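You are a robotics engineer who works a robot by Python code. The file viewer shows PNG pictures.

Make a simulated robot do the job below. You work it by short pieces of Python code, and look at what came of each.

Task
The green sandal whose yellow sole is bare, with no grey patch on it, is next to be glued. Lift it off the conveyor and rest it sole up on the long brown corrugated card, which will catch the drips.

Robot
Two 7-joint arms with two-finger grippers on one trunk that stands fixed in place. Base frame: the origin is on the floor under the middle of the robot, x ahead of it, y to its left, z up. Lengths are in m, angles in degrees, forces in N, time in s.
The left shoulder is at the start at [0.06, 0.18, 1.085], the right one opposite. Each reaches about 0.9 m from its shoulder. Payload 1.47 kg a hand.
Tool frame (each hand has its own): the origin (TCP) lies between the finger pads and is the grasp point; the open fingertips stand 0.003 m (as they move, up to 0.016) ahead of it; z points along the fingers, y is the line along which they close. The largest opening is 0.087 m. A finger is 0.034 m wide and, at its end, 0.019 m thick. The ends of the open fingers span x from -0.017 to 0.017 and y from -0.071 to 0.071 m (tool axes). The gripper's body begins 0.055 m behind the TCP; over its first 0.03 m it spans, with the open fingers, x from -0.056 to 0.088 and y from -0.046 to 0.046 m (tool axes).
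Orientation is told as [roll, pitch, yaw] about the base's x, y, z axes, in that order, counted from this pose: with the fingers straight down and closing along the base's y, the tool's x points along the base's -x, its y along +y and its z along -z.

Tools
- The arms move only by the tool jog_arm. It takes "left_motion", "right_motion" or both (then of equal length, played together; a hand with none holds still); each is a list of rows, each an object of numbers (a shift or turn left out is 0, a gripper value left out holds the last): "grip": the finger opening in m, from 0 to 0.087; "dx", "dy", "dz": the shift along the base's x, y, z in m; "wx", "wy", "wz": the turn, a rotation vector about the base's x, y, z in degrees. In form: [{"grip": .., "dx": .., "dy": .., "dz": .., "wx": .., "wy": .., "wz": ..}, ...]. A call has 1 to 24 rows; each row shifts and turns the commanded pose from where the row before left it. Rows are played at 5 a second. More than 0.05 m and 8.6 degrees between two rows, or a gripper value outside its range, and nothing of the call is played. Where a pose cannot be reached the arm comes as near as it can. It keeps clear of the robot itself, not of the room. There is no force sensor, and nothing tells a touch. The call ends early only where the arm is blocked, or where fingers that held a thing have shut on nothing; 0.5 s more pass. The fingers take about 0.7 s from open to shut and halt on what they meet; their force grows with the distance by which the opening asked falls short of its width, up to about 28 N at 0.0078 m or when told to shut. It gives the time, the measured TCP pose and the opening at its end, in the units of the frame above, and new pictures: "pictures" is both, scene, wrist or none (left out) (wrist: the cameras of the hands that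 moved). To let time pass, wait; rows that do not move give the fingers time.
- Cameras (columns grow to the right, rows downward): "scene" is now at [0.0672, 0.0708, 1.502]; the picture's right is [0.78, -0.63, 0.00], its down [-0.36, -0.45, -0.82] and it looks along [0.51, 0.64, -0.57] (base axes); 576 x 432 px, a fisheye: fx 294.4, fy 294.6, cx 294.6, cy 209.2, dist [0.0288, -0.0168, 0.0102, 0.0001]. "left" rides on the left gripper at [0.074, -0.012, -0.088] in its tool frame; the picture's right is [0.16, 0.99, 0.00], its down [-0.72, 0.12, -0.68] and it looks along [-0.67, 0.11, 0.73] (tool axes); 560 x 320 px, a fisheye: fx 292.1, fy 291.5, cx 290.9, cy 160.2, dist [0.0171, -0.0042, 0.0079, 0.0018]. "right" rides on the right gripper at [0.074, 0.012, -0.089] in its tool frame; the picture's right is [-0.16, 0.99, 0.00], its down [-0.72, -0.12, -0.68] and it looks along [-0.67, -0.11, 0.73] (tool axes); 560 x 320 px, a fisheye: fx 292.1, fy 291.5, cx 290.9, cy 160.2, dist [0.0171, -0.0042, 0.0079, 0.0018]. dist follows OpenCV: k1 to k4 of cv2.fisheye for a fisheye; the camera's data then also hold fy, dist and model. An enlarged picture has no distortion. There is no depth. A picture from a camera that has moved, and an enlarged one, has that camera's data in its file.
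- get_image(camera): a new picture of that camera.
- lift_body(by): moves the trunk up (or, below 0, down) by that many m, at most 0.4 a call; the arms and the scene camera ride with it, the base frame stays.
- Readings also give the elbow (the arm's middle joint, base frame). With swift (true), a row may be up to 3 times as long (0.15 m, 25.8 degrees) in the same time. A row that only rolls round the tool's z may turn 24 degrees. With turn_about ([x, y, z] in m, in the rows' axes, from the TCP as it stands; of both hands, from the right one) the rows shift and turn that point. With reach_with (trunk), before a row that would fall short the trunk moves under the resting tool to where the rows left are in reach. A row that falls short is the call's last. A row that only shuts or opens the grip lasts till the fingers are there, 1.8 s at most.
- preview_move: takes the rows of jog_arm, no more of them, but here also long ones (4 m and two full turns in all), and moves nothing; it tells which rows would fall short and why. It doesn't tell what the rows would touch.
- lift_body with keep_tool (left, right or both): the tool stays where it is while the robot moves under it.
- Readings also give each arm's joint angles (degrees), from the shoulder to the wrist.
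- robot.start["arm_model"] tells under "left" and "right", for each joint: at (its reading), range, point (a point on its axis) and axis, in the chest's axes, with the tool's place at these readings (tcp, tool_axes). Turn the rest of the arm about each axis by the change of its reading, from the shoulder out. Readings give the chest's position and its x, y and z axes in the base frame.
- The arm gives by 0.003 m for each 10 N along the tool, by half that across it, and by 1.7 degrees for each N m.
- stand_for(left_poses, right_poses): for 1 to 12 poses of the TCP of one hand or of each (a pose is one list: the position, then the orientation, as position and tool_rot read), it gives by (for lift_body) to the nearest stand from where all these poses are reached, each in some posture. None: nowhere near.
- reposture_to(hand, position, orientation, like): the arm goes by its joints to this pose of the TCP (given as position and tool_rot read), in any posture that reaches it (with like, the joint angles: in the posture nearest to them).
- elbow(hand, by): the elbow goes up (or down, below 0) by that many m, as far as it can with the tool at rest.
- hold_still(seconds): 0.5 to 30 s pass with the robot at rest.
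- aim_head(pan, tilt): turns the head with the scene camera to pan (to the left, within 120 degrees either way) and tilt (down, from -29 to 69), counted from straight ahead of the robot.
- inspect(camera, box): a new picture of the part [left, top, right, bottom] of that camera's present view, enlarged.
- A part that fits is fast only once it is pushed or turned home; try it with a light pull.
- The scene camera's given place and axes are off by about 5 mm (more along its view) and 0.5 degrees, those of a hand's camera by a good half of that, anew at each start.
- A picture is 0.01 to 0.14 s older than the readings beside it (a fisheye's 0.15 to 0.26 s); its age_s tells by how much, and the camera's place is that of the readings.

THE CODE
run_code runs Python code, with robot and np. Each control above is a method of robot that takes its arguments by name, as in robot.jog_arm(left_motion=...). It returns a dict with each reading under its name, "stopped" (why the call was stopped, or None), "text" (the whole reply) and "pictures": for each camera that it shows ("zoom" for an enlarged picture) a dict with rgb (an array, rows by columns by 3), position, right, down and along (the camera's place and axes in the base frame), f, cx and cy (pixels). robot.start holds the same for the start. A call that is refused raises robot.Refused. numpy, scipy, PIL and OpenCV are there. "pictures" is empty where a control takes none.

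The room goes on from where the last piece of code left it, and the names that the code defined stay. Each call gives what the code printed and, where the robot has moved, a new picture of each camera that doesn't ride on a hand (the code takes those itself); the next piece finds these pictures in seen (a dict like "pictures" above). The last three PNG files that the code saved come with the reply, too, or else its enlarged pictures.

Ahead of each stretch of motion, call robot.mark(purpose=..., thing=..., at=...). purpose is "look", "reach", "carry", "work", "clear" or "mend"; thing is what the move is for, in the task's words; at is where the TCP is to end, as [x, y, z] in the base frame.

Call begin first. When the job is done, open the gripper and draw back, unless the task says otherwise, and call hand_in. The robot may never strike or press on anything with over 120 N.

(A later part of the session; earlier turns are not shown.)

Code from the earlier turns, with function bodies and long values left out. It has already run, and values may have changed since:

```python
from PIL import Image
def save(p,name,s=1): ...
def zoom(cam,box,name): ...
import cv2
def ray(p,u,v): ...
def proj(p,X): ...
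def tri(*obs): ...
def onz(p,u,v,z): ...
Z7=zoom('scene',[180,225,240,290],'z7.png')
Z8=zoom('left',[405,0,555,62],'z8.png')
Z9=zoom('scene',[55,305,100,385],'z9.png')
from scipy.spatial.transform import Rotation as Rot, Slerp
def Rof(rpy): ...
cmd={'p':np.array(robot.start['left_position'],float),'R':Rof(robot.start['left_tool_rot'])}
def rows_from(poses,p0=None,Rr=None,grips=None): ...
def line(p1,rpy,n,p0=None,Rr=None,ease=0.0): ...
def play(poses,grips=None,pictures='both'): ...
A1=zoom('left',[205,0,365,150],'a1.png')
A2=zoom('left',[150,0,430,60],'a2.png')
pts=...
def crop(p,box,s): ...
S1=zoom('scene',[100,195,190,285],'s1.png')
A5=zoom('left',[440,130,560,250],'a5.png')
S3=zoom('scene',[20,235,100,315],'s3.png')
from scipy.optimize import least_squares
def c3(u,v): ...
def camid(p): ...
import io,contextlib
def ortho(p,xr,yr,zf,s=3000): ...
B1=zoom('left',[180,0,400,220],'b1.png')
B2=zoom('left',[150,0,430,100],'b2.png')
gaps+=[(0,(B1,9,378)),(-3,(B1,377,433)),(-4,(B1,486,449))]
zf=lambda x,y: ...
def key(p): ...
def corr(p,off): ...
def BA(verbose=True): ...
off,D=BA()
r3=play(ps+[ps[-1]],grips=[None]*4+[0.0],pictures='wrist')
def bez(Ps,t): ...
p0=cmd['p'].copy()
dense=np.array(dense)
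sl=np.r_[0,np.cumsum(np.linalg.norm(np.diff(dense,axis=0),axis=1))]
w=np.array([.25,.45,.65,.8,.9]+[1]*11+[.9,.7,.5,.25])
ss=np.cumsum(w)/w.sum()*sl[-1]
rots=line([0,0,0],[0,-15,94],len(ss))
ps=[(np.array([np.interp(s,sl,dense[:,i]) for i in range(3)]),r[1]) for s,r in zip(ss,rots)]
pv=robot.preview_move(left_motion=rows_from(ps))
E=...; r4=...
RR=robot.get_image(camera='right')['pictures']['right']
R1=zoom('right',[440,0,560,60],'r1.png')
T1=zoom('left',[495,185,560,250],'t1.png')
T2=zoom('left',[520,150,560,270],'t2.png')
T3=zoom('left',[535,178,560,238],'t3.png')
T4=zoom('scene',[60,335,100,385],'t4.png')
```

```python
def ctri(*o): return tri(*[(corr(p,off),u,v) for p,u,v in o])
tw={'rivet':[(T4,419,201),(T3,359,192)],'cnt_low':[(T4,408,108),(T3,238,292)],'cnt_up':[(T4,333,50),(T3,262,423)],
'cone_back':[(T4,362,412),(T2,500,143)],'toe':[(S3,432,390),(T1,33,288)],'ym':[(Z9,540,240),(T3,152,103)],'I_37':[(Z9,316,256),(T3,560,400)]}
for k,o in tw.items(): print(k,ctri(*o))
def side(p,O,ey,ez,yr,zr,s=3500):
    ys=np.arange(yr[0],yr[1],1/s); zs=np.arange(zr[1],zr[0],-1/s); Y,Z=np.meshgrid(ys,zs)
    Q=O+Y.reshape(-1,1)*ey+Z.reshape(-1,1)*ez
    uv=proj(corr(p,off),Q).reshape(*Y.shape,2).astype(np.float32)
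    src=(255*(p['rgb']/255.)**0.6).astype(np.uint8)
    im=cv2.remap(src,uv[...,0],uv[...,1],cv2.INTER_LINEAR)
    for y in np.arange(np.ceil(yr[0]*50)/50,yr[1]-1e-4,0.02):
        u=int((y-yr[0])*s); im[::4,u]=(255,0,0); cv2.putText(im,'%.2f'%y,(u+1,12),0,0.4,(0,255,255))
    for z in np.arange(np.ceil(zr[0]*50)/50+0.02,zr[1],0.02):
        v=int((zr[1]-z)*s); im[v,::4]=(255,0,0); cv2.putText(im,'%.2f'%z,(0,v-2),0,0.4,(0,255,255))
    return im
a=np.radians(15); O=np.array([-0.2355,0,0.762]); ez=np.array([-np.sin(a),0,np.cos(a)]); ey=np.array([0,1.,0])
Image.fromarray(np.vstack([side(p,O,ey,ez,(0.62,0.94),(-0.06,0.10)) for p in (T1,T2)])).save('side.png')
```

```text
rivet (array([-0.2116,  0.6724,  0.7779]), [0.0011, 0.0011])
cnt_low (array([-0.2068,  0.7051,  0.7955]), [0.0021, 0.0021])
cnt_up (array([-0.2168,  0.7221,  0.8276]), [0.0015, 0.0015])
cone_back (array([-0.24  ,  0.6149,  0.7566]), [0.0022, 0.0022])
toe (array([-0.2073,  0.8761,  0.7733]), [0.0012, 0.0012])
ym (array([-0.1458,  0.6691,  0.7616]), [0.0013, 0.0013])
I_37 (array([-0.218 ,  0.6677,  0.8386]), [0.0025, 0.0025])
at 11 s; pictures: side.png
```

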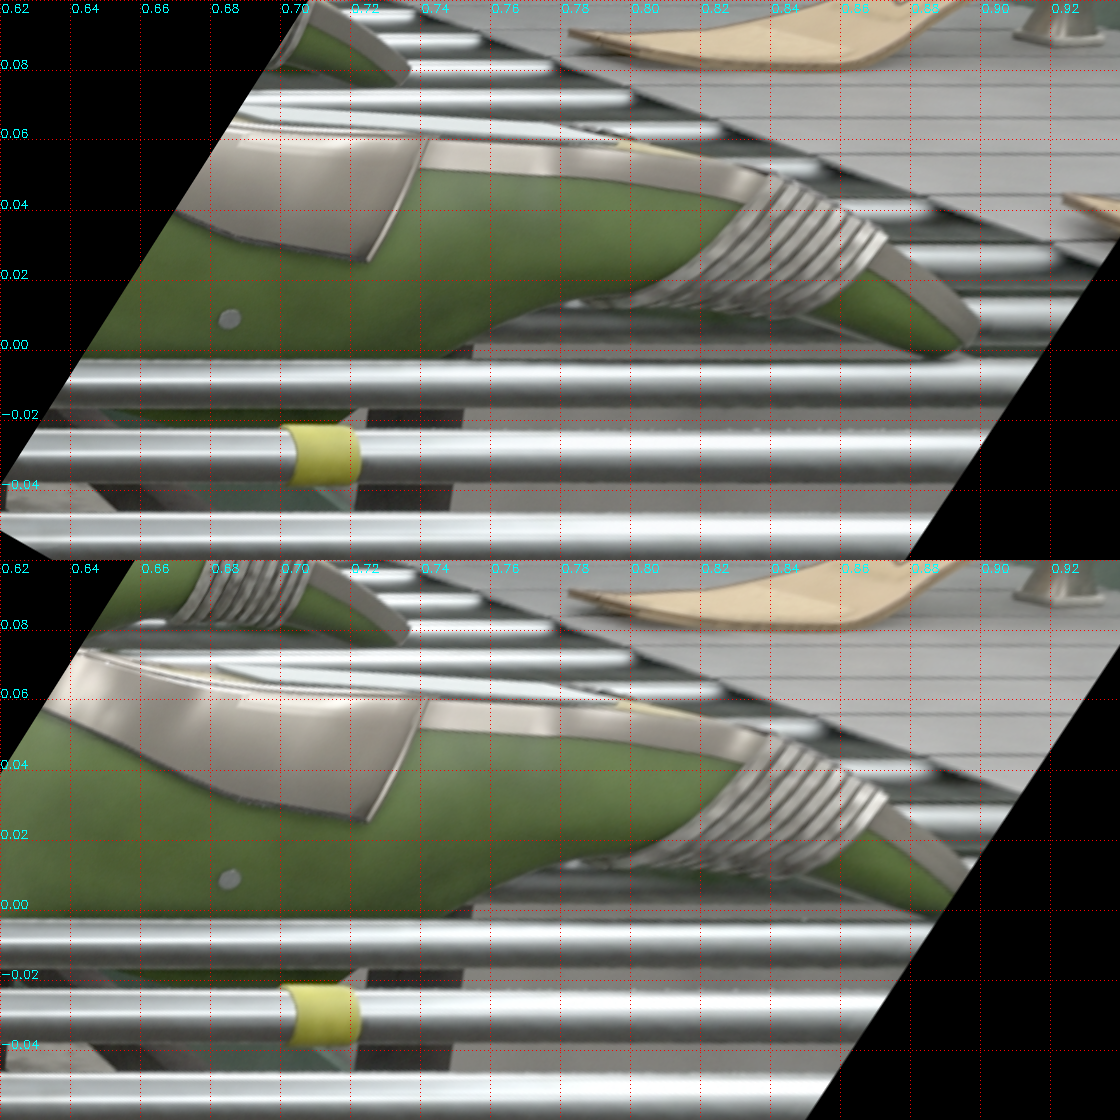

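```python
def enh(p,box,s,g=0.45):
    im=(255*(p['rgb']/255.)**g).astype(np.uint8); im=Image.fromarray(im).crop(box); return im.resize((im.width*s,im.height*s),Image.BICUBIC)
enh(T2,(180,90,560,300),3).save('c1.png')
Image.fromarray(np.vstack([side(p,O,ey,ez,(0.57,0.80),(-0.06,0.04),5000) for p in (T2,T3)])).save('side.png')
enh(Z9,(180,20,480,520),2,0.6).save('c2.png')
```

```text
at 11 s; pictures: c1.png, side.png, c2.png
```

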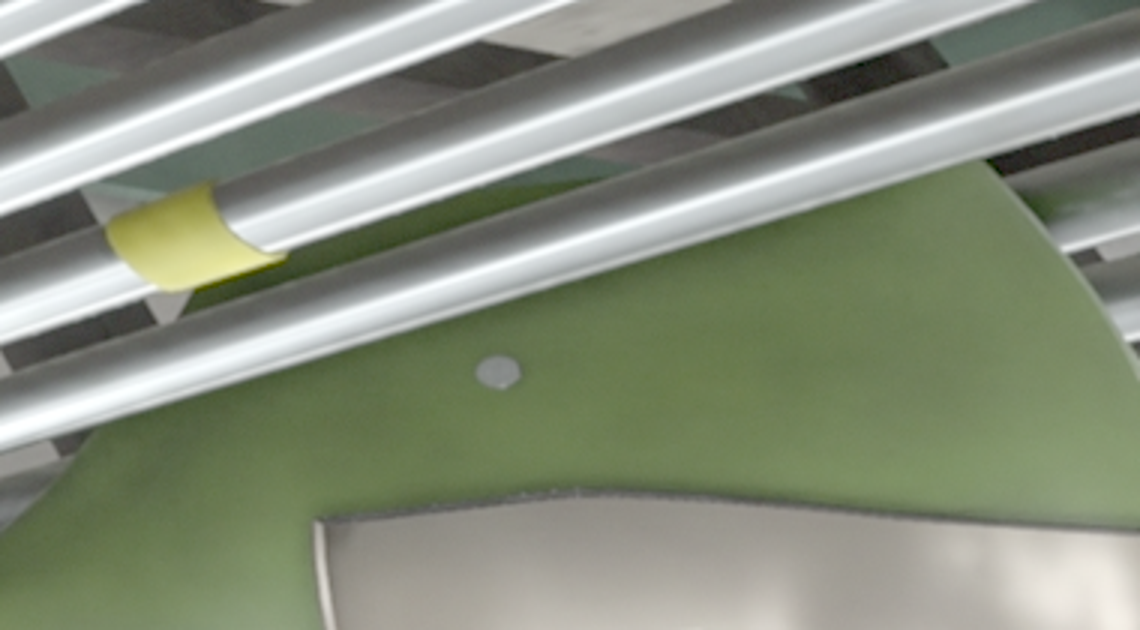

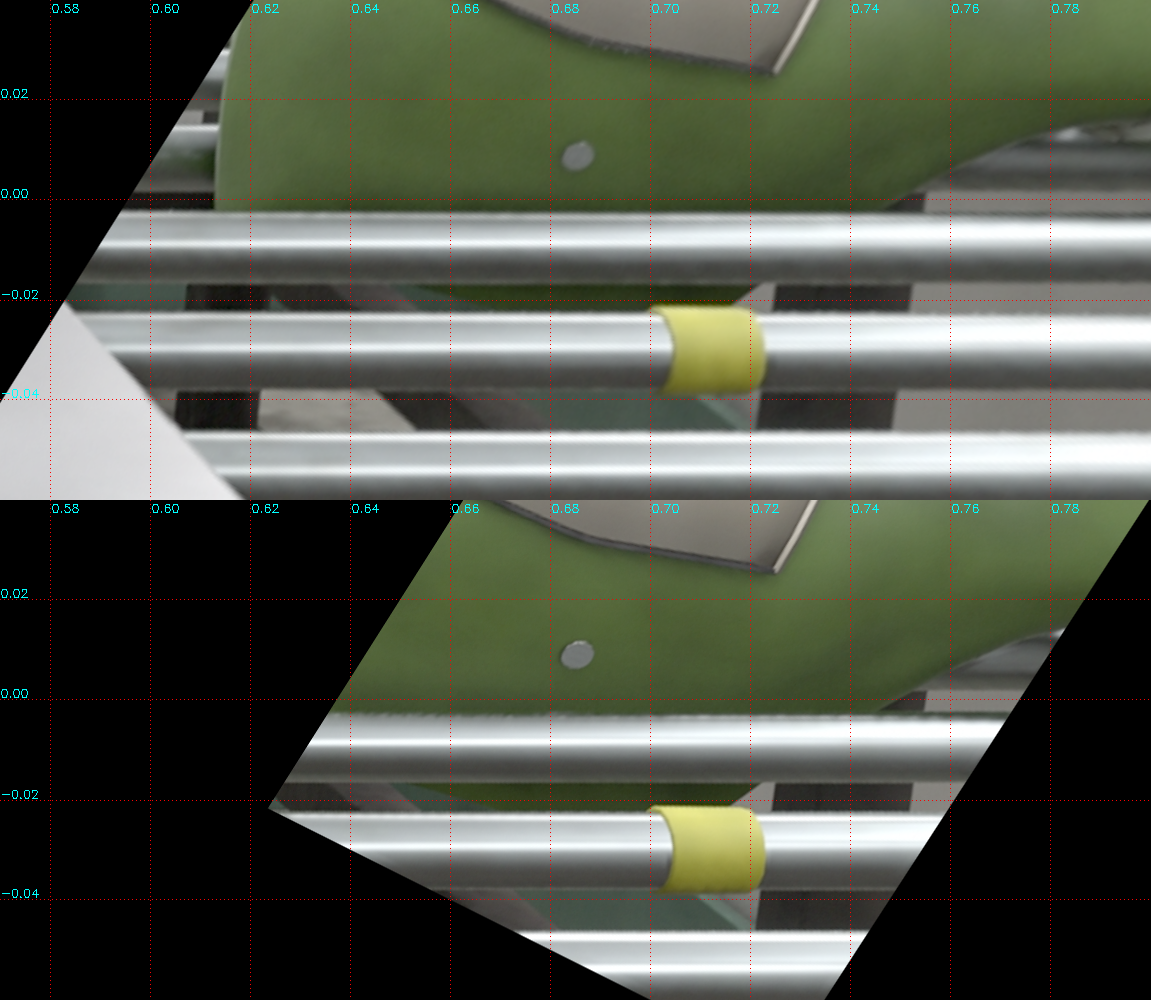

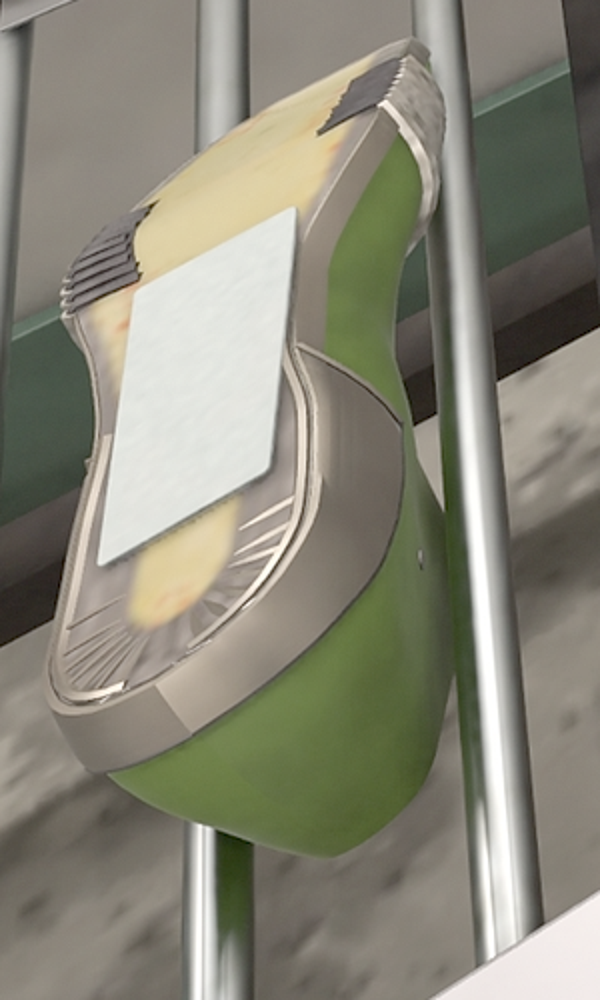

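```python
E2=zoom('scene',[318,252,380,310],'e2.png')
R2=zoom('right',[400,0,560,20],'r2.png')
E3=zoom('left',[130,0,490,60],'e3.png')
```

```text
(576, 576, 3) 7.30 times; it has an f, cx and cy of its own
(560, 560, 3) 1.82 times; it has an f, cx and cy of its own
(560, 560, 3) 1.20 times; it has an f, cx and cy of its own
at 11 s; pictures: e2.png, r2.png, e3.png
```

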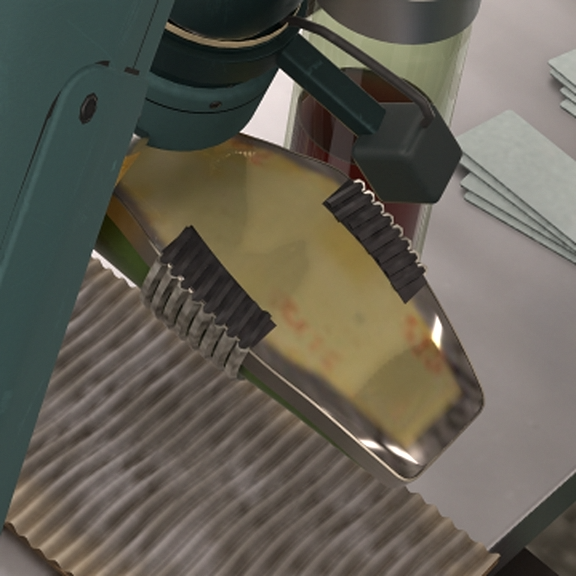

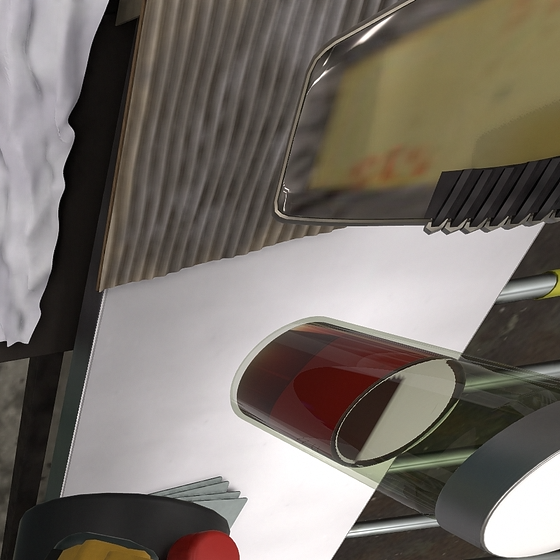

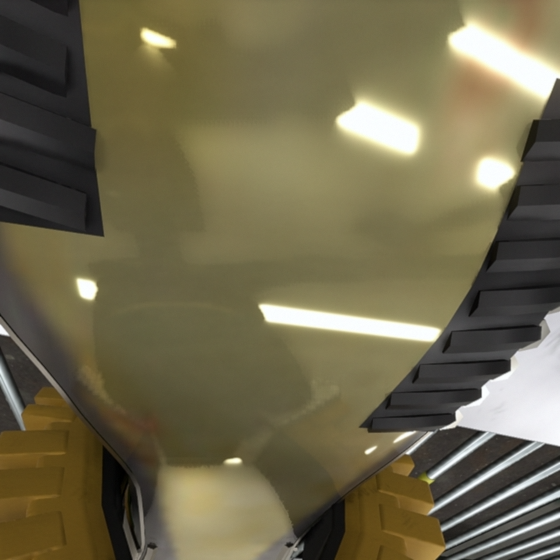

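```python
R3=zoom('right',[470,130,560,260],'r3.png')
S4=zoom('scene',[365,175,445,265],'s4.png')
Image.fromarray(np.hstack([np.array(crop(E2,(380,370,500,490),5)),np.array(crop(R2,(230,40,430,240),3))])).save('c1.png')
```

```text
(560, 560, 3) 2.96 times; it has an f, cx and cy of its own
(576, 576, 3) 5.83 times; it has an f, cx and cy of its own
at 11 s; pictures: r3.png, s4.png, c1.png
```

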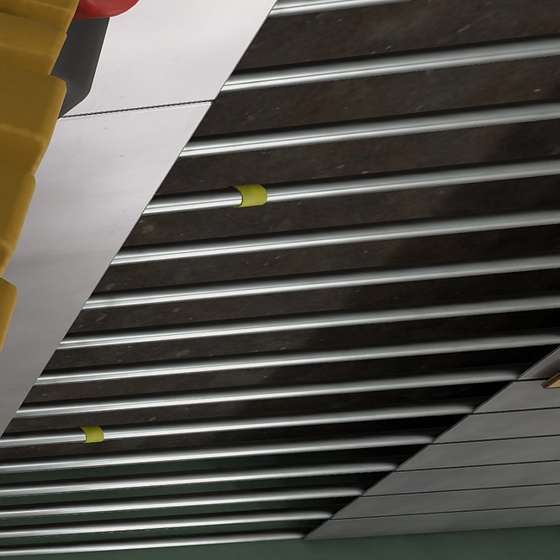

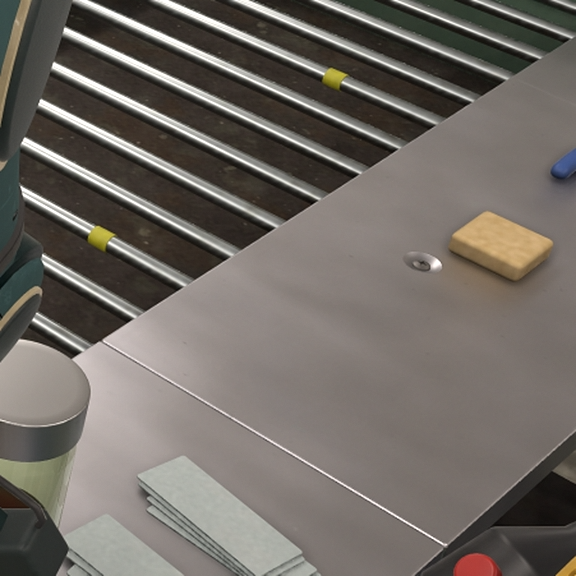

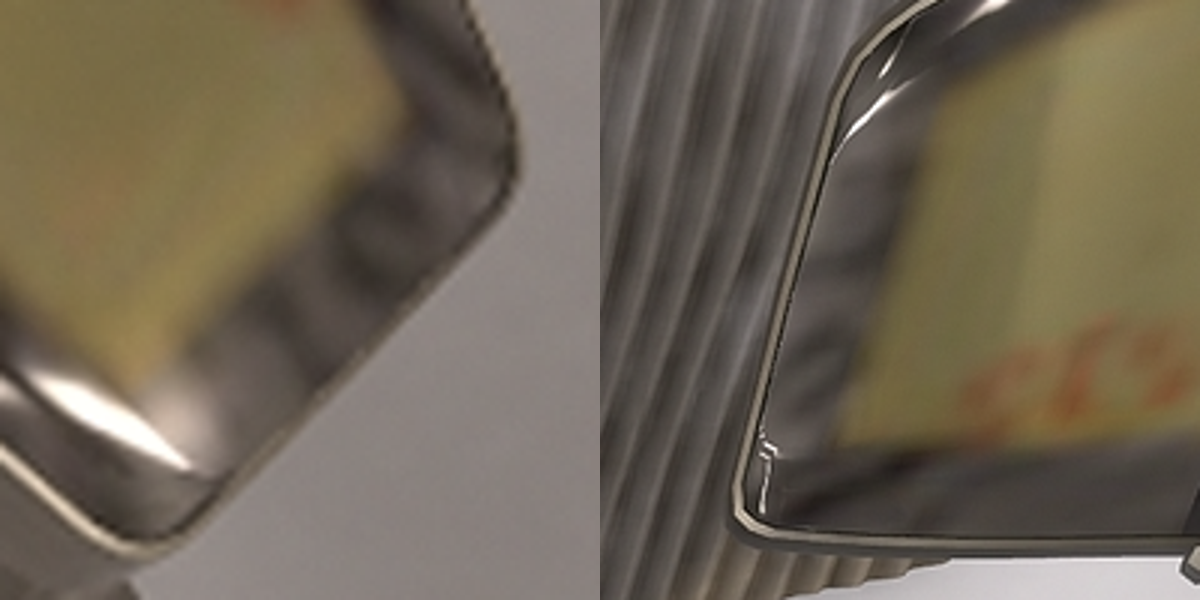

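```python
pts.update({'h_toe-x':[(E2,409,480),(R2,314,61)],'h_toe+x':[(E2,483.5,402),(R2,279,215)],'h_sB_front':[(E2,406,304),(R2,441,172)],
'h_sB_back':[(E2,323,205),(E3,104,236)],'h_sA_back':[(E2,189,226),(E3,360,426)],'h_sA_front':[(E2,277,323),(E3,557,78)],
'ym3':[(S4,101,238),(R3,252,195)],'ym4':[(S4,335,79),(R3,93,434)],'seam':[(S4,103,341),(R3,213,101)],'ym0':[(Z9,540,240),(T3,152,103)]})
pts['c3'].append((R2,99,291)); pts['ym2'].append((E,432,165.5))
off,D=BA()
def linedir(*obs):
    N=[]
    for p,a,b in obs:
        q=corr(p,off); n=np.cross(ray(q,*a)[1],ray(q,*b)[1]); N.append(n/np.linalg.norm(n))
    d=np.linalg.svd(np.array(N))[2][-1]; return d*np.sign(d[0]),np.linalg.svd(np.array(N))[1]
print('toe edge',linedir((E2,(380+200/5,370+515/5),(380+490/5,370+215/5)),(R2,(230+228/3,40+135/3),(230+141/3,40+470/3))))
```

```text
rms 0.6868473116618671 3.930122307029866
0 [ 0.003   0.0032 -0.0012] [ 0.37  0.27 -0.08]
1 [ 0.0033 -0.0015  0.003 ] [-0.16  0.15  0.04]
2 [ 0.0006 -0.0001  0.0013] [ 0.06 -0.09  0.1 ]
(np.float64(0.26), np.float64(0.5), np.float64(1.21)) [ 0.0011 -0.0009  0.0005] [-0.    0.2  -0.06]
(np.float64(0.31), np.float64(0.68), np.float64(1.03)) [ 0.002  -0.0008  0.0001] [-0.   -0.41  0.45]
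(np.float64(0.31), np.float64(0.72), np.float64(0.93)) [-0.001   0.0013 -0.0006] [-0.12  0.16 -0.03]
(np.float64(0.51), np.float64(0.34), np.float64(1.0)) [-0.0005  0.0003  0.0001] [ 0.01  0.04 -0.14]
slat [3.792e-01 9.826e-01 7.667e-01 5.850e-02 3.000e-04]
sA_front [0.2689 0.7512 0.8052] [[-0.5, 1.1], [-0.1, 0.0], [0.5, 1.9], [0.4, 0.3]]
sA_back [0.2695 0.7928 0.816 ] [[-0.2, 0.2], [0.4, 0.1], [-0.5, -0.6], [-0.2, -0.1]]
sB_front [0.3139 0.7328 0.7985] [[-0.2, -0.4], [-0.1, 0.0], [-0.0, -0.8]]
sB_back [0.3111 0.7702 0.8174] [[1.2, -0.9], [-0.2, -0.9], [-1.0, 0.4], [-0.3, 0.1]]
hc-x [0.2647 0.8483 0.8171] [[-0.4, 1.2], [0.3, 0.8], [-0.4, -0.8], [0.2, -0.6]]
hc+x [0.3029 0.8482 0.8242] [[0.8, -1.5], [0.1, -0.6], [-1.0, -0.2], [-0.8, 0.2]]
ins_b [0.3969 1.0022 0.7731] [[-0.6, 0.2], [0.2, 0.0], [-1.6, -1.1]]
c1 [0.4206 0.5405 0.785 ] [[-0.2, 0.5], [0.1, 0.2]]
c2 [0.5482 0.5503 0.7811] [[-1.3, -1.1], [-0.9, 0.0]]
c3 [0.569  0.2952 0.7824] [[5.2, 0.9], [0.4, 1.8], [0.3, -1.0]]
c4 [0.4398 0.2872 0.7884] [[0.4, 0.2], [0.3, -0.2]]
screw [0.392  0.3305 0.7777] [[0.6, -0.5], [0.1, -0.4]]
phone [0.4118 0.4559 0.7908] [[0.9, -0.8], [0.1, -0.6]]
ym1 [0.6137 0.6017 0.7603] [[0.1, 0.2], [0.1, -0.0]]
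ym2 [0.2047 0.6606 0.7594] [[-0.6, 0.6], [0.0, 0.5], [1.7, 0.9]]
toe-x [0.2777 0.6953 0.7732] [[0.4, -0.3], [0.0, -0.1]]
toe+x [0.3211 0.7006 0.7707] [[0.9, -0.4], [0.1, -0.3]]
I1_37 [0.2017 1.1321 0.7957] [[0.1, 0.2], [-0.0, 0.1]]
I4_37 [0.8008 1.1377 0.7936] [[0.4, 0.5], [0.0, 0.2]]
I0_37 [-0.3042  1.1318  0.7946] [[0.2, 0.7], [-0.1, 0.6]]
I3_tip [0.594  1.0007 0.7765] [[-0.2, 0.6], [-0.0, 0.1], [-0.2, 0.4]]
I0_tip [-0.3454  0.9973  0.7778] [[0.2, 0.3], [-0.0, 0.3]]
hc+x_low [0.3181 0.8693 0.7923] [[0.1, -0.8], [-0.3, -0.2], [-0.0, 0.2]]
red [0.2836 0.9122 0.8299] [[1.5, -1.0], [-0.3, 0.2], [0.6, -0.2]]
heel [0.2817 0.9466 0.8309] [[0.8, -0.0], [-0.9, 0.0]]
h_toe-x [0.4868 0.2968 0.8975] [[-0.1, 1.7], [0.3, 0.2]]
h_toe+x [0.5281 0.3    0.9032] [[-0.9, -2.5], [-0.4, -0.2]]
h_sB_front [0.5208 0.3315 0.9276] [[-0.4, 0.7], [0.1, 0.2]]
h_sB_back [0.5208 0.3734 0.9397] [[-7.2, 3.1], [-0.1, 0.2]]
h_sA_back [0.4736 0.3905 0.9497] [[-0.7, -2.4], [0.1, -0.2]]
h_sA_front [0.4738 0.347  0.9384] [[4.3, 1.2], [0.0, 0.1]]
ym3 [1.044  0.6525 0.7428] [[-2.6, -0.3], [-0.3, 0.2]]
ym4 [1.3892 0.6632 0.7512] [[2.2, 1.2], [0.7, -0.2]]
seam [0.923  0.5636 0.7587] [[-4.4, -0.2], [-0.3, 0.3]]
ym0 [-0.1457  0.6693  0.7592] [[-0.2, -0.2], [0.0, -0.3]]
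toe edge (array([0.99197784, 0.04964069, 0.11625731]), array([1.39945298, 0.20379246]))
at 11 s; pictures: none, as the robot has not moved
```

```python
E4=zoom('left',[385,0,530,135],'e4.png')
E5=zoom('left',[60,0,240,10],'e5.png')
E6=zoom('left',[330,0,560,10],'e6.png')
```

```text
(560, 560, 3) 2.21 times; it has an f, cx and cy of its own
(560, 560, 3) 2.03 times; it has an f, cx and cy of its own
(560, 560, 3) 1.44 times; it has an f, cx and cy of its own
at 11 s; pictures: e4.png, e5.png, e6.png
```

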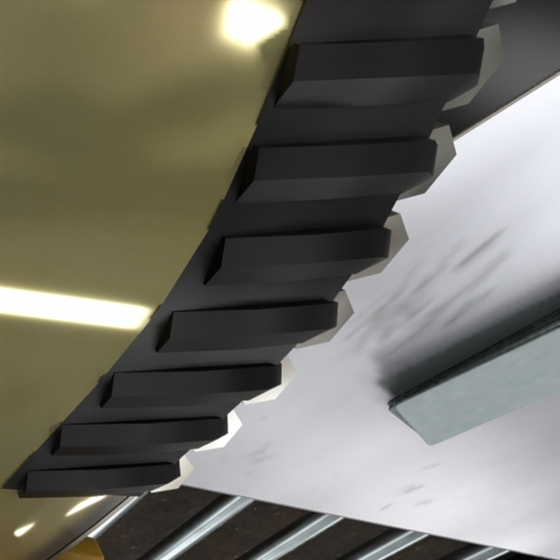

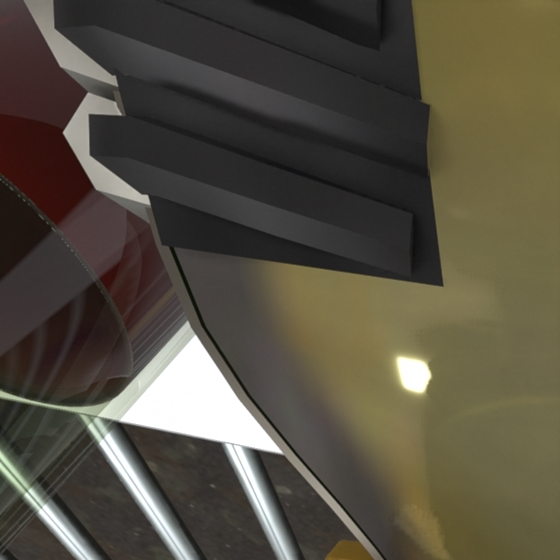

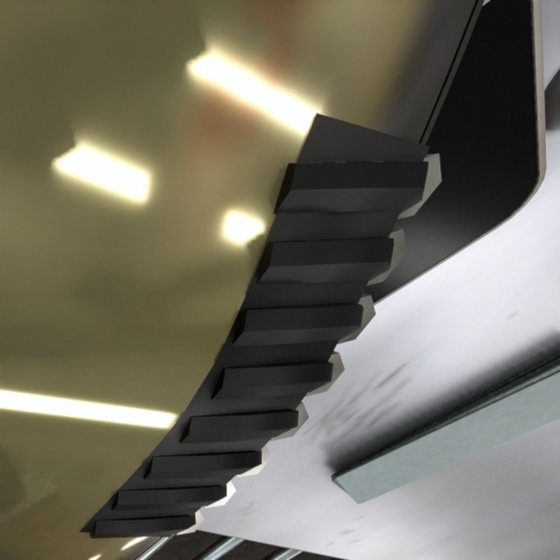

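```python
Ls=[(E5,(162,244),(443,286)),(E6,(317,113),(428,145)),(R1,(421,105),(402,161)),(R2,(230+228/3,40+135/3),(230+141/3,40+470/3)),
(E2,(380+200/5,370+515/5),(380+490/5,370+215/5)),(E3,(265,313),(436,334))]
def rep(Ls):
    d,sv=linedir(*Ls); print(d.round(3),'yaw',np.degrees(np.arctan2(d[1],d[0])).round(1),'roll',np.degrees(np.arcsin(d[2])).round(1),sv.round(3))
    for p,a,b in Ls:
        q=corr(p,off); n=np.cross(ray(q,*a)[1],ray(q,*b)[1]); n/=np.linalg.norm(n); print('  ',n.round(3),np.degrees(n@d).round(2))
rep(Ls)
# as it lay
rep([(B2,(134,114),(214,125)),(B2,(451,43),(508,54)),(B2,(247,145),(420,173)),(A2,(230,180),(338,198)),(A2,(351,131),(384,136)),(A2,(188,169),(229,174)),(A2,(240,19),(203,13)),(Z8,(205,223),(163,310)),(Z7,(398,480),(466,437)),(B1,(222,163),(388,177))])
Image.fromarray(np.hstack([np.array(enh(E2,(300,160,440,320),4,0.7)),np.array(enh(E2,(140,210,290,370),4,0.7))])).save('c1.png')
```

```text
[0.987 0.039 0.153] yaw 2.2 roll 8.8 [2.394 0.519 0.04 ]
   [-0.094  0.891  0.445] 0.57
   [-0.061  0.996  0.07 ] -0.66
   [ 0.161 -0.741 -0.652] 1.73
   [ 0.107 -0.822 -0.56 ] -0.7
   [ 0.083 -0.949 -0.303] -0.06
   [-0.1    0.831  0.547] 0.96
[0.995 0.095 0.027] yaw 5.4 roll 1.6 [3.123 0.495 0.051]
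   [-0.107  0.923  0.369] -0.52
   [-0.085  0.969  0.231] 0.77
   [-0.085  0.917  0.39 ] 0.75
   [-0.079  0.918  0.388] 1.11
   [-0.102  0.947  0.306] -0.21
   [-0.116  0.919  0.378] -1.03
   [ 0.108 -0.973 -0.205] 0.52
   [ 0.095 -0.828 -0.552] 0.07
   [ 0.067 -0.765 -0.64 ] -1.35
   [-0.12   0.791  0.6  ] -1.61
at 11 s; pictures: c1.png
```

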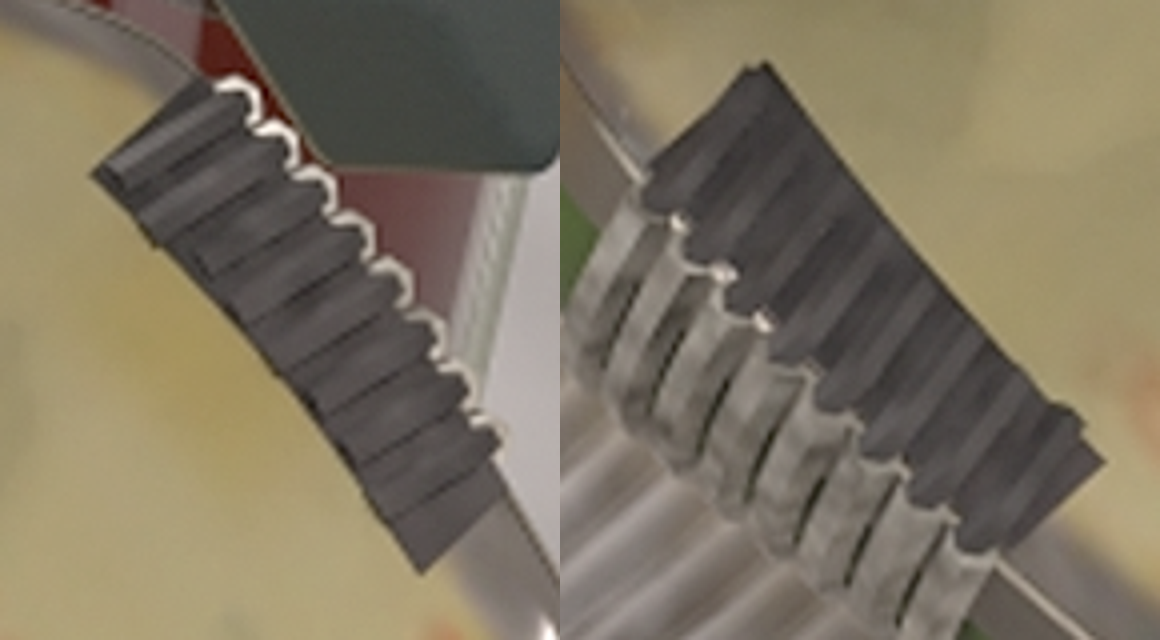

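```python
E7=zoom('left',[190,150,360,250],'e7.png')
print(E2['position'],Z7['position'],S1['position'],E2['along'],Z7['along'],S1['along'])
# PnP of the lying model into the held wrist view
obs={'sA_front':(E6,317,113),'sA_back':(E4,2,487),'sB_back':(E5,443,286)}
Image.fromarray(np.hstack([np.array(enh(E7,(20,290,140,410),5,0.8)),np.array(enh(E7,(420,290,540,410),5,0.8))])).save('c1.png')
Image.fromarray(np.hstack([np.array(enh(B1,(130,260,230,360),6,0.8)),np.array(enh(B1,(290,270,390,370),6,0.8))])).save('c2.png')
```

```text
(560, 560, 3) 3.10 times; it has an f, cx and cy of its own
[0.0677 0.0712 1.5026] [0.0672 0.0708 1.502 ] [0.067  0.0705 1.502 ] [ 0.5147  0.6365 -0.5744] [ 0.5149  0.6367 -0.5741] [ 0.515   0.6368 -0.5739]
at 11 s; pictures: e7.png, c1.png, c2.png
```

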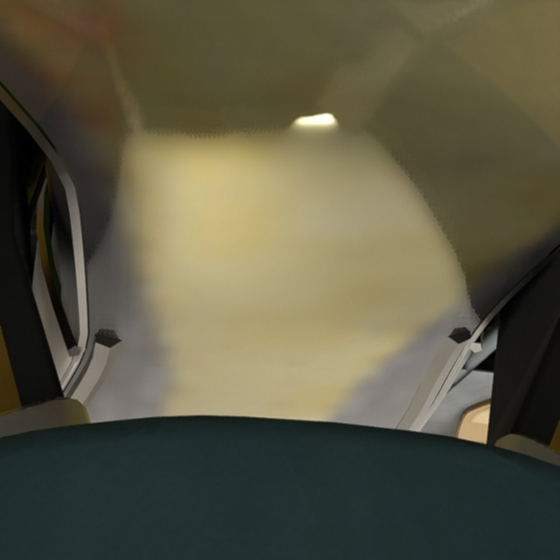

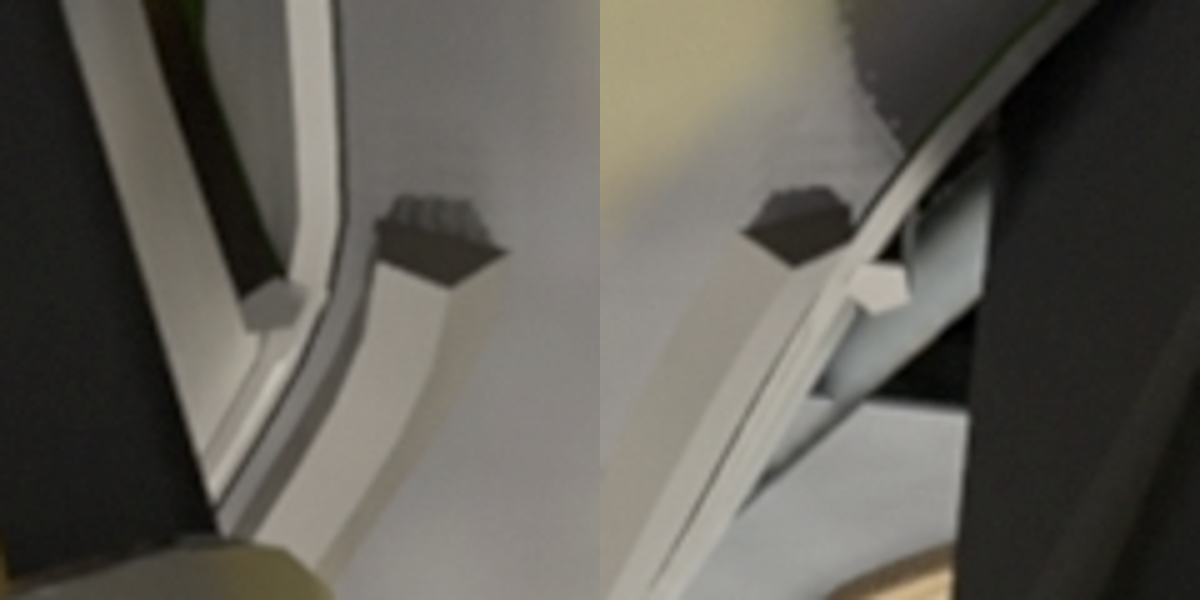

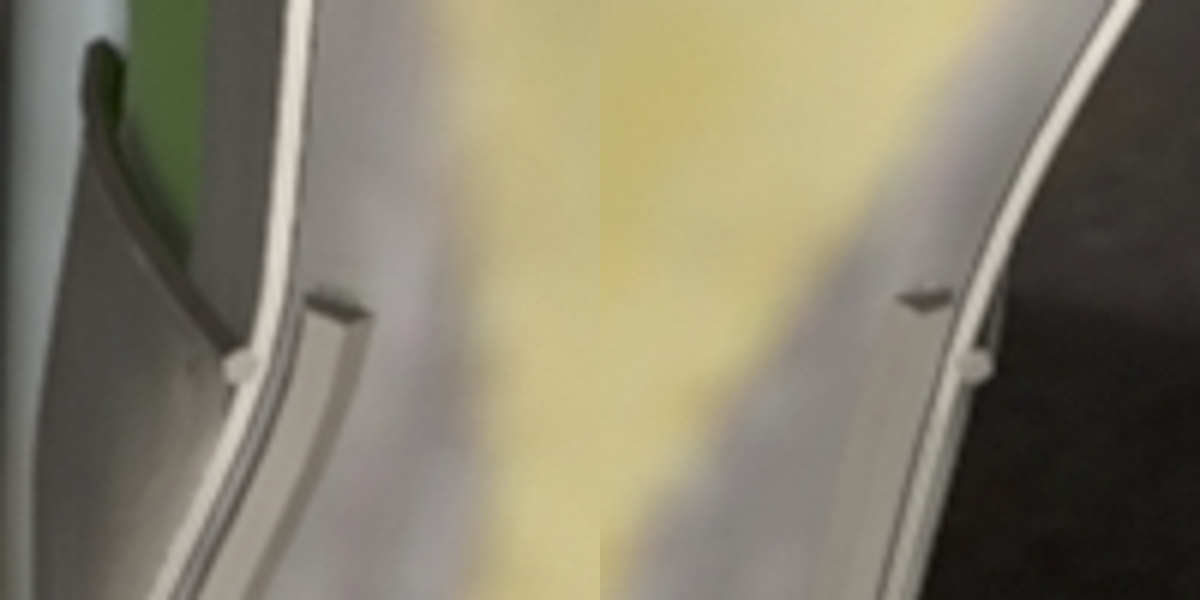

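```python
for n in [n for n in pts if n.startswith('h_')]: pts.pop(n)
pts['pin+x']=[(B1,169.5,320.5),(A1,176,270),(Z8,293.5,331.5)]
pts['pin-x']=[(B1,352,330.5),(A1,345,285),(Z8,347.5,240)]
pts['sB_back_o']=[(B2,134,114),(A2,188,169)]
pts['sA_front_o']=[(B2,508,54),(A2,384,136)]
pts['sB_front_o']=[(A2,203,13),(Z8,90,320)]
held={'sA_front':[(E6,317,113),(E2,276,325)],'sA_back':[(E4,2,487),(E3,360,426)],'sB_back':[(E5,443,286),(E2,322.3,203.3)],
'sB_front':[(E2,405,303.5),(R2,441,172),(R1,421,105)],'hc-x':[(E7,447.5,336)],'hc+x':[(E7,121.5,340)],
'pin+x':[(E7,74,350.5)],'pin-x':[(E7,475.5,347)],'sB_back_o':[(E5,162,244),(E2,349,178.5)],'sA_front_o':[(E6,428,145)],
'sB_front_o':[(R1,402,161),(E2,426.5,281)],'toe-x':[(E2,409,480),(R2,314,61)],'toe+x':[(E2,483.5,402),(R2,279,215)]}
Pg=np.array(r3['left_position']); Ph=np.array(r4['left_position'])
def key(p): return tuple(np.round(p['position'],2 if camid(p) else 4).tolist())
def corr(p,off):
    o=off[camid(p)]+off.get(key(p),0); M=np.stack([p['right'],p['down'],p['along']],1)
    M2=M@Rot.from_rotvec(o[3:]).as_matrix()
    q=dict(p); q['position']=np.array(p['position'])+M@o[:3]; q['right'],q['down'],q['along']=M2.T
    return q
def BA2():
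    names=list(pts)
    allp={id(o[0]):o[0] for n in names for o in pts[n]}; allp.update({id(g[1][0]):g[1][0] for g in gaps}); allp.update({id(o[0]):o[0] for n in held for o in held[n]})
    keys=[0,1,2]+sorted({key(p) for p in allp.values()}); m=6*len(keys)
    x0=np.concatenate([np.zeros(m),[0.38,0.98,0.77,0.058,0],np.zeros(6)]+[D[n] if n in D else tri(*pts[n])[0] for n in names])
    def res(x):
        off=dict(zip(keys,x[:m].reshape(-1,6))); g=x[m:m+5]; T=x[m+5:m+11]; X=x[m+11:].reshape(-1,3); r=[]
        C={i:corr(p,off) for i,p in allp.items()}; RT=Rot.from_rotvec(T[3:]).as_matrix()
        def e(p,u,v,Q): return (proj(C[id(p)],Q)[0]-[u,v])/max(1.0,p['f']*0.0006)
        for k,(p,u,v) in gaps: r+=list(e(p,u,v,np.array([g[0]+k*g[3],g[1]+k*g[4],g[2]]))/2)
        DD=dict(zip(names,X))
        for n,Q in DD.items():
            wgt=2.5 if n.startswith(('toe','ym','c','seam','hc+x_low')) else 1
            for p,u,v in pts[n]: r+=list(e(p,u,v,Q)/wgt)
            for p,u,v in held.get(n,[]): r+=list(e(p,u,v,RT@(Q-Pg)+Ph+T[:3])/wgt)
        zc=np.array([DD[c][2] for c in('c1','c2','c3','c4')]); r+=list((zc-zc.mean())/0.002)
        zc=np.array([DD['ym%d'%i][2] for i in range(5)]); r+=list((zc-zc.mean())/0.0015)
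        for k in keys:
            a,b={0:(.005,.5),1:(.003,.3),2:(.003,.3)}.get(k) or ((.0007,.05) if k[2]>1.4 else (.001,.2)); r+=list(off[k][:3]/a)+list(off[k][3:]/np.radians(b))
        return np.array(r)
    s=least_squares(res,x0,loss='soft_l1',f_scale=2,x_scale=0.01,max_nfev=25)
    off=dict(zip(keys,s.x[:m].reshape(-1,6))); sd=np.sqrt(np.diag(np.linalg.inv(s.jac.T@s.jac)))
    print('rms',np.sqrt((s.fun**2).mean()),np.abs(s.fun).max())
    for k in keys: print(k,off[k][:3].round(4),np.degrees(off[k][3:]).round(2))
    T=s.x[m+5:m+11]; print('slat',s.x[m:m+5].round(4),'T',T[:3].round(4),np.degrees(T[3:]).round(2),np.degrees(sd[m+8:m+11]).round(2))
    DD=dict(zip(names,s.x[m+11:].reshape(-1,3))); SD=dict(zip(names,sd[m+11:].reshape(-1,3)))
    H={n:Rot.from_rotvec(T[3:]).apply(Q-Pg)+Ph+T[:3] for n,Q in DD.items()}
    for n in names:
        print(n,DD[n].round(4),SD[n][2].round(4),[ (proj(corr(p,off),DD[n])[0]-[u,v]).round(1).tolist() for p,u,v in pts[n]])
        if n in held: print('    H',H[n].round(4),[ (proj(corr(p,off),H[n])[0]-[u,v]).round(1).tolist() for p,u,v in held[n]])
    return off,DD,H
off,D,H=BA2()
```

```text
rms 2.474815998731716 32.957823830182036
0 [ 0.0039 -0.     -0.0006] [ 0.16  0.18 -0.11]
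1 [ 0.0029 -0.0008  0.0027] [0.01 0.08 0.16]
2 [-0.      0.0003 -0.0005] [ 0.02 -0.05  0.02]
(0.067, 0.0705, 1.502) [ 0.0006 -0.0002  0.0001] [ 0.08  0.03 -0.09]
(0.0672, 0.0708, 1.502) [ 0.0005  0.0001 -0.0003] [0.02 0.04 0.03]
(0.0677, 0.0712, 1.5026) [ 0.0004  0.0003 -0.0002] [-0.    0.02 -0.01]
(0.26, 0.5, 1.21) [ 0.0014 -0.0005  0.0007] [-0.01  0.14 -0.08]
(0.31, 0.68, 1.03) [ 0.0009 -0.0004 -0.    ] [ 0.01 -0.17  0.26]
(0.31, 0.72, 0.93) [-0.001   0.0011 -0.0004] [-0.04  0.07 -0.07]
(0.48, 0.11, 1.17) [-0.0001  0.0002 -0.0003] [ 0.02 -0.05  0.02]
(0.51, 0.34, 1.0) [ 0.0006 -0.0006  0.0017] [0.06 0.03 0.05]
slat [3.794e-01 9.814e-01 7.675e-01 5.840e-02 4.000e-04] T [ 0.0007 -0.002   0.002 ] [ 0.06 -0.05  0.09] [0.44 0.69 0.25]
sA_front [0.2692 0.7511 0.8041] 0.0029 [[-1.7, 1.0], [1.4, -0.5], [0.8, 3.1], [-0.1, -1.4]]
    H [0.4737 0.3476 0.9394] [[0.2, 0.9], [2.0, -2.4]]
sA_back [0.2699 0.7929 0.8154] 0.0029 [[-0.7, 0.1], [2.3, -0.4], [-0.4, -0.7], [0.3, -1.0]]
    H [0.4743 0.3893 0.9508] [[-0.2, 0.2], [-1.3, 0.8]]
sB_front [0.3149 0.7332 0.7958] 0.0029 [[-1.8, 0.1], [1.1, -0.0], [1.4, 1.6]]
    H [0.5193 0.3297 0.9312] [[1.6, 0.6], [1.3, 0.4], [0.6, 0.4]]
sB_back [0.3118 0.7706 0.8162] 0.0029 [[0.7, -0.8], [1.3, -1.3], [-0.7, 0.9], [0.1, 0.4]]
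    H [0.5161 0.3671 0.9516] [[-0.4, -0.0], [0.9, -1.3]]
hc-x [0.2655 0.8482 0.8173] 0.0029 [[-0.9, 1.5], [0.6, 0.4], [0.4, -2.1], [0.7, -0.2]]
    H [0.4697 0.4446 0.9527] [[-0.1, 0.0]]
hc+x [0.3036 0.8505 0.8215] 0.003 [[1.1, -2.1], [1.1, -1.0], [-1.8, 0.4], [0.4, -1.5]]
    H [0.5078 0.4469 0.9569] [[-1.6, 0.9]]
ins_b [0.3975 1.0019 0.7728] 0.0108 [[-0.2, -0.2], [-0.0, -0.9], [-0.9, -2.4]]
c1 [0.4206 0.5403 0.7849] 0.0041 [[-0.8, 0.8], [0.8, 0.7]]
c2 [0.5483 0.5499 0.7813] 0.0044 [[-1.7, -1.2], [0.1, 0.8]]
c3 [0.5684 0.2953 0.7827] 0.0038 [[3.1, 1.4], [2.5, 2.7], [0.4, -0.4]]
c4 [0.4396 0.2867 0.7882] 0.0039 [[-0.9, 1.8], [2.0, 1.2]]
screw [0.3915 0.3297 0.7785] 0.0035 [[-0.5, 0.9], [0.0, 0.6]]
phone [0.4116 0.4552 0.791 ] 0.0034 [[0.2, 0.2], [0.3, -0.0]]
ym1 [0.6137 0.6014 0.7597] 0.0051 [[-0.3, 0.5], [1.4, 0.1]]
ym2 [0.2048 0.6607 0.7589] 0.0041 [[-1.2, 1.0], [-0.6, 1.2], [1.9, 1.0]]
toe-x [0.2793 0.6947 0.772 ] 0.0042 [[3.8, 0.5], [-2.7, 2.3]]
    H [0.4838 0.2912 0.9072] [[9.5, 0.6], [4.6, -7.4]]
toe+x [0.3216 0.701  0.771 ] 0.0036 [[0.2, -2.2], [0.9, 0.5]]
    H [0.5261 0.2975 0.9063] [[0.6, 0.2], [-2.0, -1.5]]
I1_37 [0.2016 1.1318 0.7954] 0.0037 [[-0.3, 0.1], [-0.0, 0.3]]
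I4_37 [0.8003 1.1383 0.7936] 0.0037 [[-0.3, -0.0], [-0.2, 0.1]]
I0_37 [-0.3044  1.1308  0.7943] 0.0034 [[-0.3, 0.8], [-1.0, 1.2]]
I3_tip [0.5943 1.0008 0.7769] 0.0039 [[-0.4, 0.0], [-0.2, -0.1], [0.5, 0.5]]
I0_tip [-0.3455  0.9956  0.7777] 0.0032 [[-0.5, 0.9], [-0.7, 0.7]]
hc+x_low [0.319  0.8692 0.7922] 0.0061 [[-0.0, -0.5], [-0.2, -1.0], [0.3, 0.9]]
red [0.2843 0.9127 0.8295] 0.0031 [[1.8, -2.1], [-0.4, -0.3], [1.6, 0.2]]
heel [0.2825 0.9469 0.8307] 0.0033 [[0.1, -0.5], [-0.1, 0.8]]
ym3 [1.0438 0.6526 0.7437] 0.0066 [[-2.0, -3.3], [-1.2, 0.7]]
ym4 [1.389  0.6636 0.7518] 0.0048 [[3.2, -2.0], [0.2, -0.5]]
seam [0.923  0.5636 0.7588] 0.0085 [[-4.3, -1.9], [-2.1, 0.2]]
ym0 [-0.1452  0.6708  0.7586] 0.0042 [[1.5, -2.5], [1.9, -2.9]]
pin+x [0.3089 0.8563 0.8211] 0.003 [[0.6, 0.8], [-1.0, 1.9], [1.5, -0.6]]
    H [0.5131 0.4528 0.9565] [[-0.5, -1.1]]
pin-x [0.2604 0.8526 0.8165] 0.003 [[1.0, -0.3], [-0.1, 0.3], [2.5, -1.5]]
    H [0.4646 0.449  0.9519] [[-1.0, -0.2]]
sB_back_o [0.3376 0.7798 0.8025] 0.0058 [[-33.0, 0.2], [-21.0, -3.1]]
    H [0.542  0.3763 0.9379] [[2.3, -0.5], [-2.0, 0.9]]
sA_front_o [0.2615 0.7504 0.8081] 0.0037 [[-14.7, 1.7], [-10.8, 2.1]]
    H [0.4659 0.3468 0.9434] [[1.0, -0.6]]
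sB_front_o [0.3283 0.7379 0.7925] 0.0036 [[-1.4, 10.0], [-1.6, -0.8]]
    H [0.5327 0.3345 0.9278] [[-3.0, 0.1], [-7.1, 1.8]]
at 11 s; pictures: none, as the robot has not moved
```

```python
for n in ['sB_back_o','sA_front_o','sB_front_o']: pts.pop(n); held.pop(n)
held.pop('toe-x')
import inspect
_ls=least_squares
def least_squares(f,x0,**k): return _ls(f,x0,x_scale='jac',max_nfev=15)
buf=io.StringIO()
with contextlib.redirect_stdout(buf): off,D,H=BA2()
print(buf.getvalue())
for k,o in tw.items(): print(k,ctri(*o))
def onx(p,u,v,x):
    o,d=ray(corr(p,off),u,v); return (o+d*(x-o[0])/d[0]).round(4)
Image.fromarray(np.vstack([side(T2,np.array([-0.221,0,0.]),ey,np.array([0,0,1.]),(0.59,0.90),(0.71,0.85),3600),side(T1,np.array([-0.21,0,0.]),ey,np.array([0,0,1.]),(0.59,0.90),(0.71,0.85),3600)])).save('side.png')
enh(T1,(10,240,130,340),8,0.6).save('c1.png')
enh(A5,(470,40,560,130),8,0.6).save('c2.png')
```

```text
rms 0.512907494407675 1.8933460894700715
0 [ 0.006   0.0003 -0.0036] [ 0.27  0.16 -0.21]
1 [ 0.0035 -0.0008  0.0023] [-0.06  0.17  0.07]
2 [-0.0007  0.0012 -0.0008] [0.02 0.11 0.05]
(0.067, 0.0705, 1.502) [ 0.0003 -0.0001 -0.    ] [ 0.01  0.02 -0.01]
(0.0672, 0.0708, 1.502) [-0.0001  0.     -0.0001] [ 0.   -0.01  0.01]
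(0.0677, 0.0712, 1.5026) [-0.  0.  0.] [-0.01 -0.    0.  ]
(0.26, 0.5, 1.21) [ 0.0003 -0.0002  0.0002] [-0.09  0.16 -0.19]
(0.31, 0.68, 1.03) [ 0.0011 -0.0007  0.0001] [ 0.05 -0.32  0.36]
(0.31, 0.72, 0.93) [-0.0014  0.0008 -0.0002] [-0.02  0.15 -0.05]
(0.48, 0.11, 1.17) [-0.0001  0.0001 -0.0001] [0.01 0.05 0.02]
(0.51, 0.34, 1.0) [ 0.0004 -0.      0.0001] [ 0.04  0.09 -0.1 ]
slat [3.800e-01 9.832e-01 7.659e-01 5.880e-02 4.000e-04] T [ 0.0006 -0.0029  0.0034] [ 0.57 -0.42  0.29] [0.4  0.63 0.22]
sA_front [0.2692 0.7506 0.8054] 0.0027 [[-0.9, 1.3], [0.3, -0.2], [0.9, 2.0], [0.3, -0.5]]
    H [0.4738 0.3461 0.9411] [[0.2, 0.5], [0.5, -0.8]]
sA_back [0.2698 0.7923 0.8163] 0.0027 [[-0.5, 0.5], [0.9, -0.0], [0.2, -0.9], [-0.2, 0.4]]
    H [0.4741 0.3876 0.9525] [[0.5, -0.4], [-1.0, 0.5]]
sB_front [0.3145 0.7324 0.7982] 0.0027 [[-0.7, -0.2], [0.2, 0.3], [0.5, -0.2]]
    H [0.5192 0.3282 0.9341] [[0.1, 0.6], [0.6, 0.1], [-0.2, 0.1]]
sB_back [0.3114 0.7698 0.8176] 0.0027 [[1.1, -0.9], [0.5, -0.8], [-1.0, 0.5], [-0.3, 0.8]]
    H [0.5158 0.3654 0.9539] [[-0.3, -0.2], [-0.6, 0.3]]
hc-x [0.2651 0.8478 0.8176] 0.0027 [[-0.9, 1.8], [0.1, 0.8], [0.8, -1.4], [-0.1, 0.7]]
    H [0.4691 0.4431 0.9542] [[0.7, -0.6]]
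hc+x [0.3033 0.8505 0.8214] 0.0028 [[1.0, -1.9], [0.2, 0.1], [-1.6, 1.4], [-0.7, -0.7]]
    H [0.5072 0.446  0.9584] [[-0.5, 0.2]]
ins_b [0.3983 1.0059 0.7698] 0.0096 [[-0.7, 0.3], [0.3, -0.1], [-0.8, -0.7]]
c1 [0.4214 0.5395 0.7863] 0.0038 [[-0.6, 0.3], [-0.2, 0.5]]
c2 [0.5475 0.5482 0.7851] 0.0039 [[-2.0, -1.7], [-2.3, 0.4]]
c3 [0.568  0.2951 0.7858] 0.0035 [[1.0, 0.2], [0.3, 1.0], [0.3, -1.0]]
c4 [0.4419 0.2855 0.7879] 0.0036 [[0.3, 1.9], [1.4, 0.6]]
screw [0.3932 0.3289 0.7785] 0.0032 [[-0.1, 0.1], [-0.0, 0.1]]
phone [0.4129 0.4548 0.7912] 0.0032 [[0.4, -0.2], [0.1, -0.3]]
ym1 [0.6156 0.6016 0.76  ] 0.004 [[0.3, 0.5], [0.5, 0.2]]
ym2 [0.205  0.6596 0.7599] 0.0038 [[-0.6, 0.3], [-0.3, 0.7], [0.8, 1.0]]
toe-x [0.2781 0.695  0.7729] 0.0058 [[0.2, 0.0], [0.1, -0.1]]
toe+x [0.3211 0.7    0.7739] 0.0034 [[-1.1, -4.3], [1.9, -0.1]]
    H [0.5261 0.296  0.9096] [[-0.5, -0.5], [-3.1, -1.1]]
I1_37 [0.2014 1.1318 0.7954] 0.0035 [[0.0, 0.2], [-0.1, 0.1]]
I4_37 [0.8028 1.14   0.7927] 0.0035 [[0.2, 0.2], [0.0, 0.2]]
I0_37 [-0.3063  1.1314  0.7934] 0.0031 [[0.2, 0.7], [-0.2, 0.6]]
I3_tip [0.5967 1.0033 0.7747] 0.0037 [[-0.1, 0.3], [0.0, 0.1], [-0.2, 0.6]]
I0_tip [-0.3474  0.9962  0.7768] 0.003 [[0.1, 0.2], [-0.0, 0.2]]
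hc+x_low [0.3187 0.8708 0.7902] 0.006 [[-0.2, -0.8], [-0.4, -0.0], [-0.0, 0.2]]
red [0.2837 0.9144 0.8281] 0.0029 [[1.0, -0.4], [-0.3, 0.6], [0.7, -0.5]]
heel [0.2818 0.9484 0.8295] 0.0031 [[0.7, 0.0], [-0.7, -0.0]]
ym3 [1.0255 0.6384 0.7599] 0.004 [[-0.1, 0.3], [0.1, 0.3]]
ym4 [1.3781 0.6602 0.7599] 0.004 [[0.4, -0.2], [0.3, -0.4]]
seam [0.9062 0.5493 0.7772] 0.0064 [[-0.3, 0.6], [0.1, 0.5]]
ym0 [-0.1466  0.6676  0.7599] 0.0038 [[-0.4, -0.9], [0.2, -0.5]]
pin+x [0.3084 0.8547 0.8218] 0.0028 [[-0.0, -0.3], [-1.0, 0.0], [0.0, -0.8]]
    H [0.5123 0.4502 0.9588] [[0.3, 0.1]]
pin-x [0.2604 0.8513 0.8173] 0.0028 [[0.1, -0.3], [-0.8, -0.8], [1.3, -0.7]]
    H [0.4643 0.4466 0.954 ] [[-0.1, 0.1]]

rivet (array([-0.2121,  0.6704,  0.776 ]), [0.0002, 0.0002])
cnt_low (array([-0.2074,  0.7031,  0.7934]), [0.0011, 0.0011])
cnt_up (array([-0.2176,  0.7202,  0.8255]), [0.0005, 0.0005])
cone_back (array([-0.2403,  0.6128,  0.7547]), [0.0014, 0.0014])
toe (array([-0.2078,  0.8734,  0.7713]), [0.0024, 0.0024])
ym (array([-0.1465,  0.6674,  0.7598]), [0.0003, 0.0003])
I_37 (array([-0.2188,  0.666 ,  0.8366]), [0.0035, 0.0035])
at 11 s; pictures: side.png, c1.png, c2.png
```

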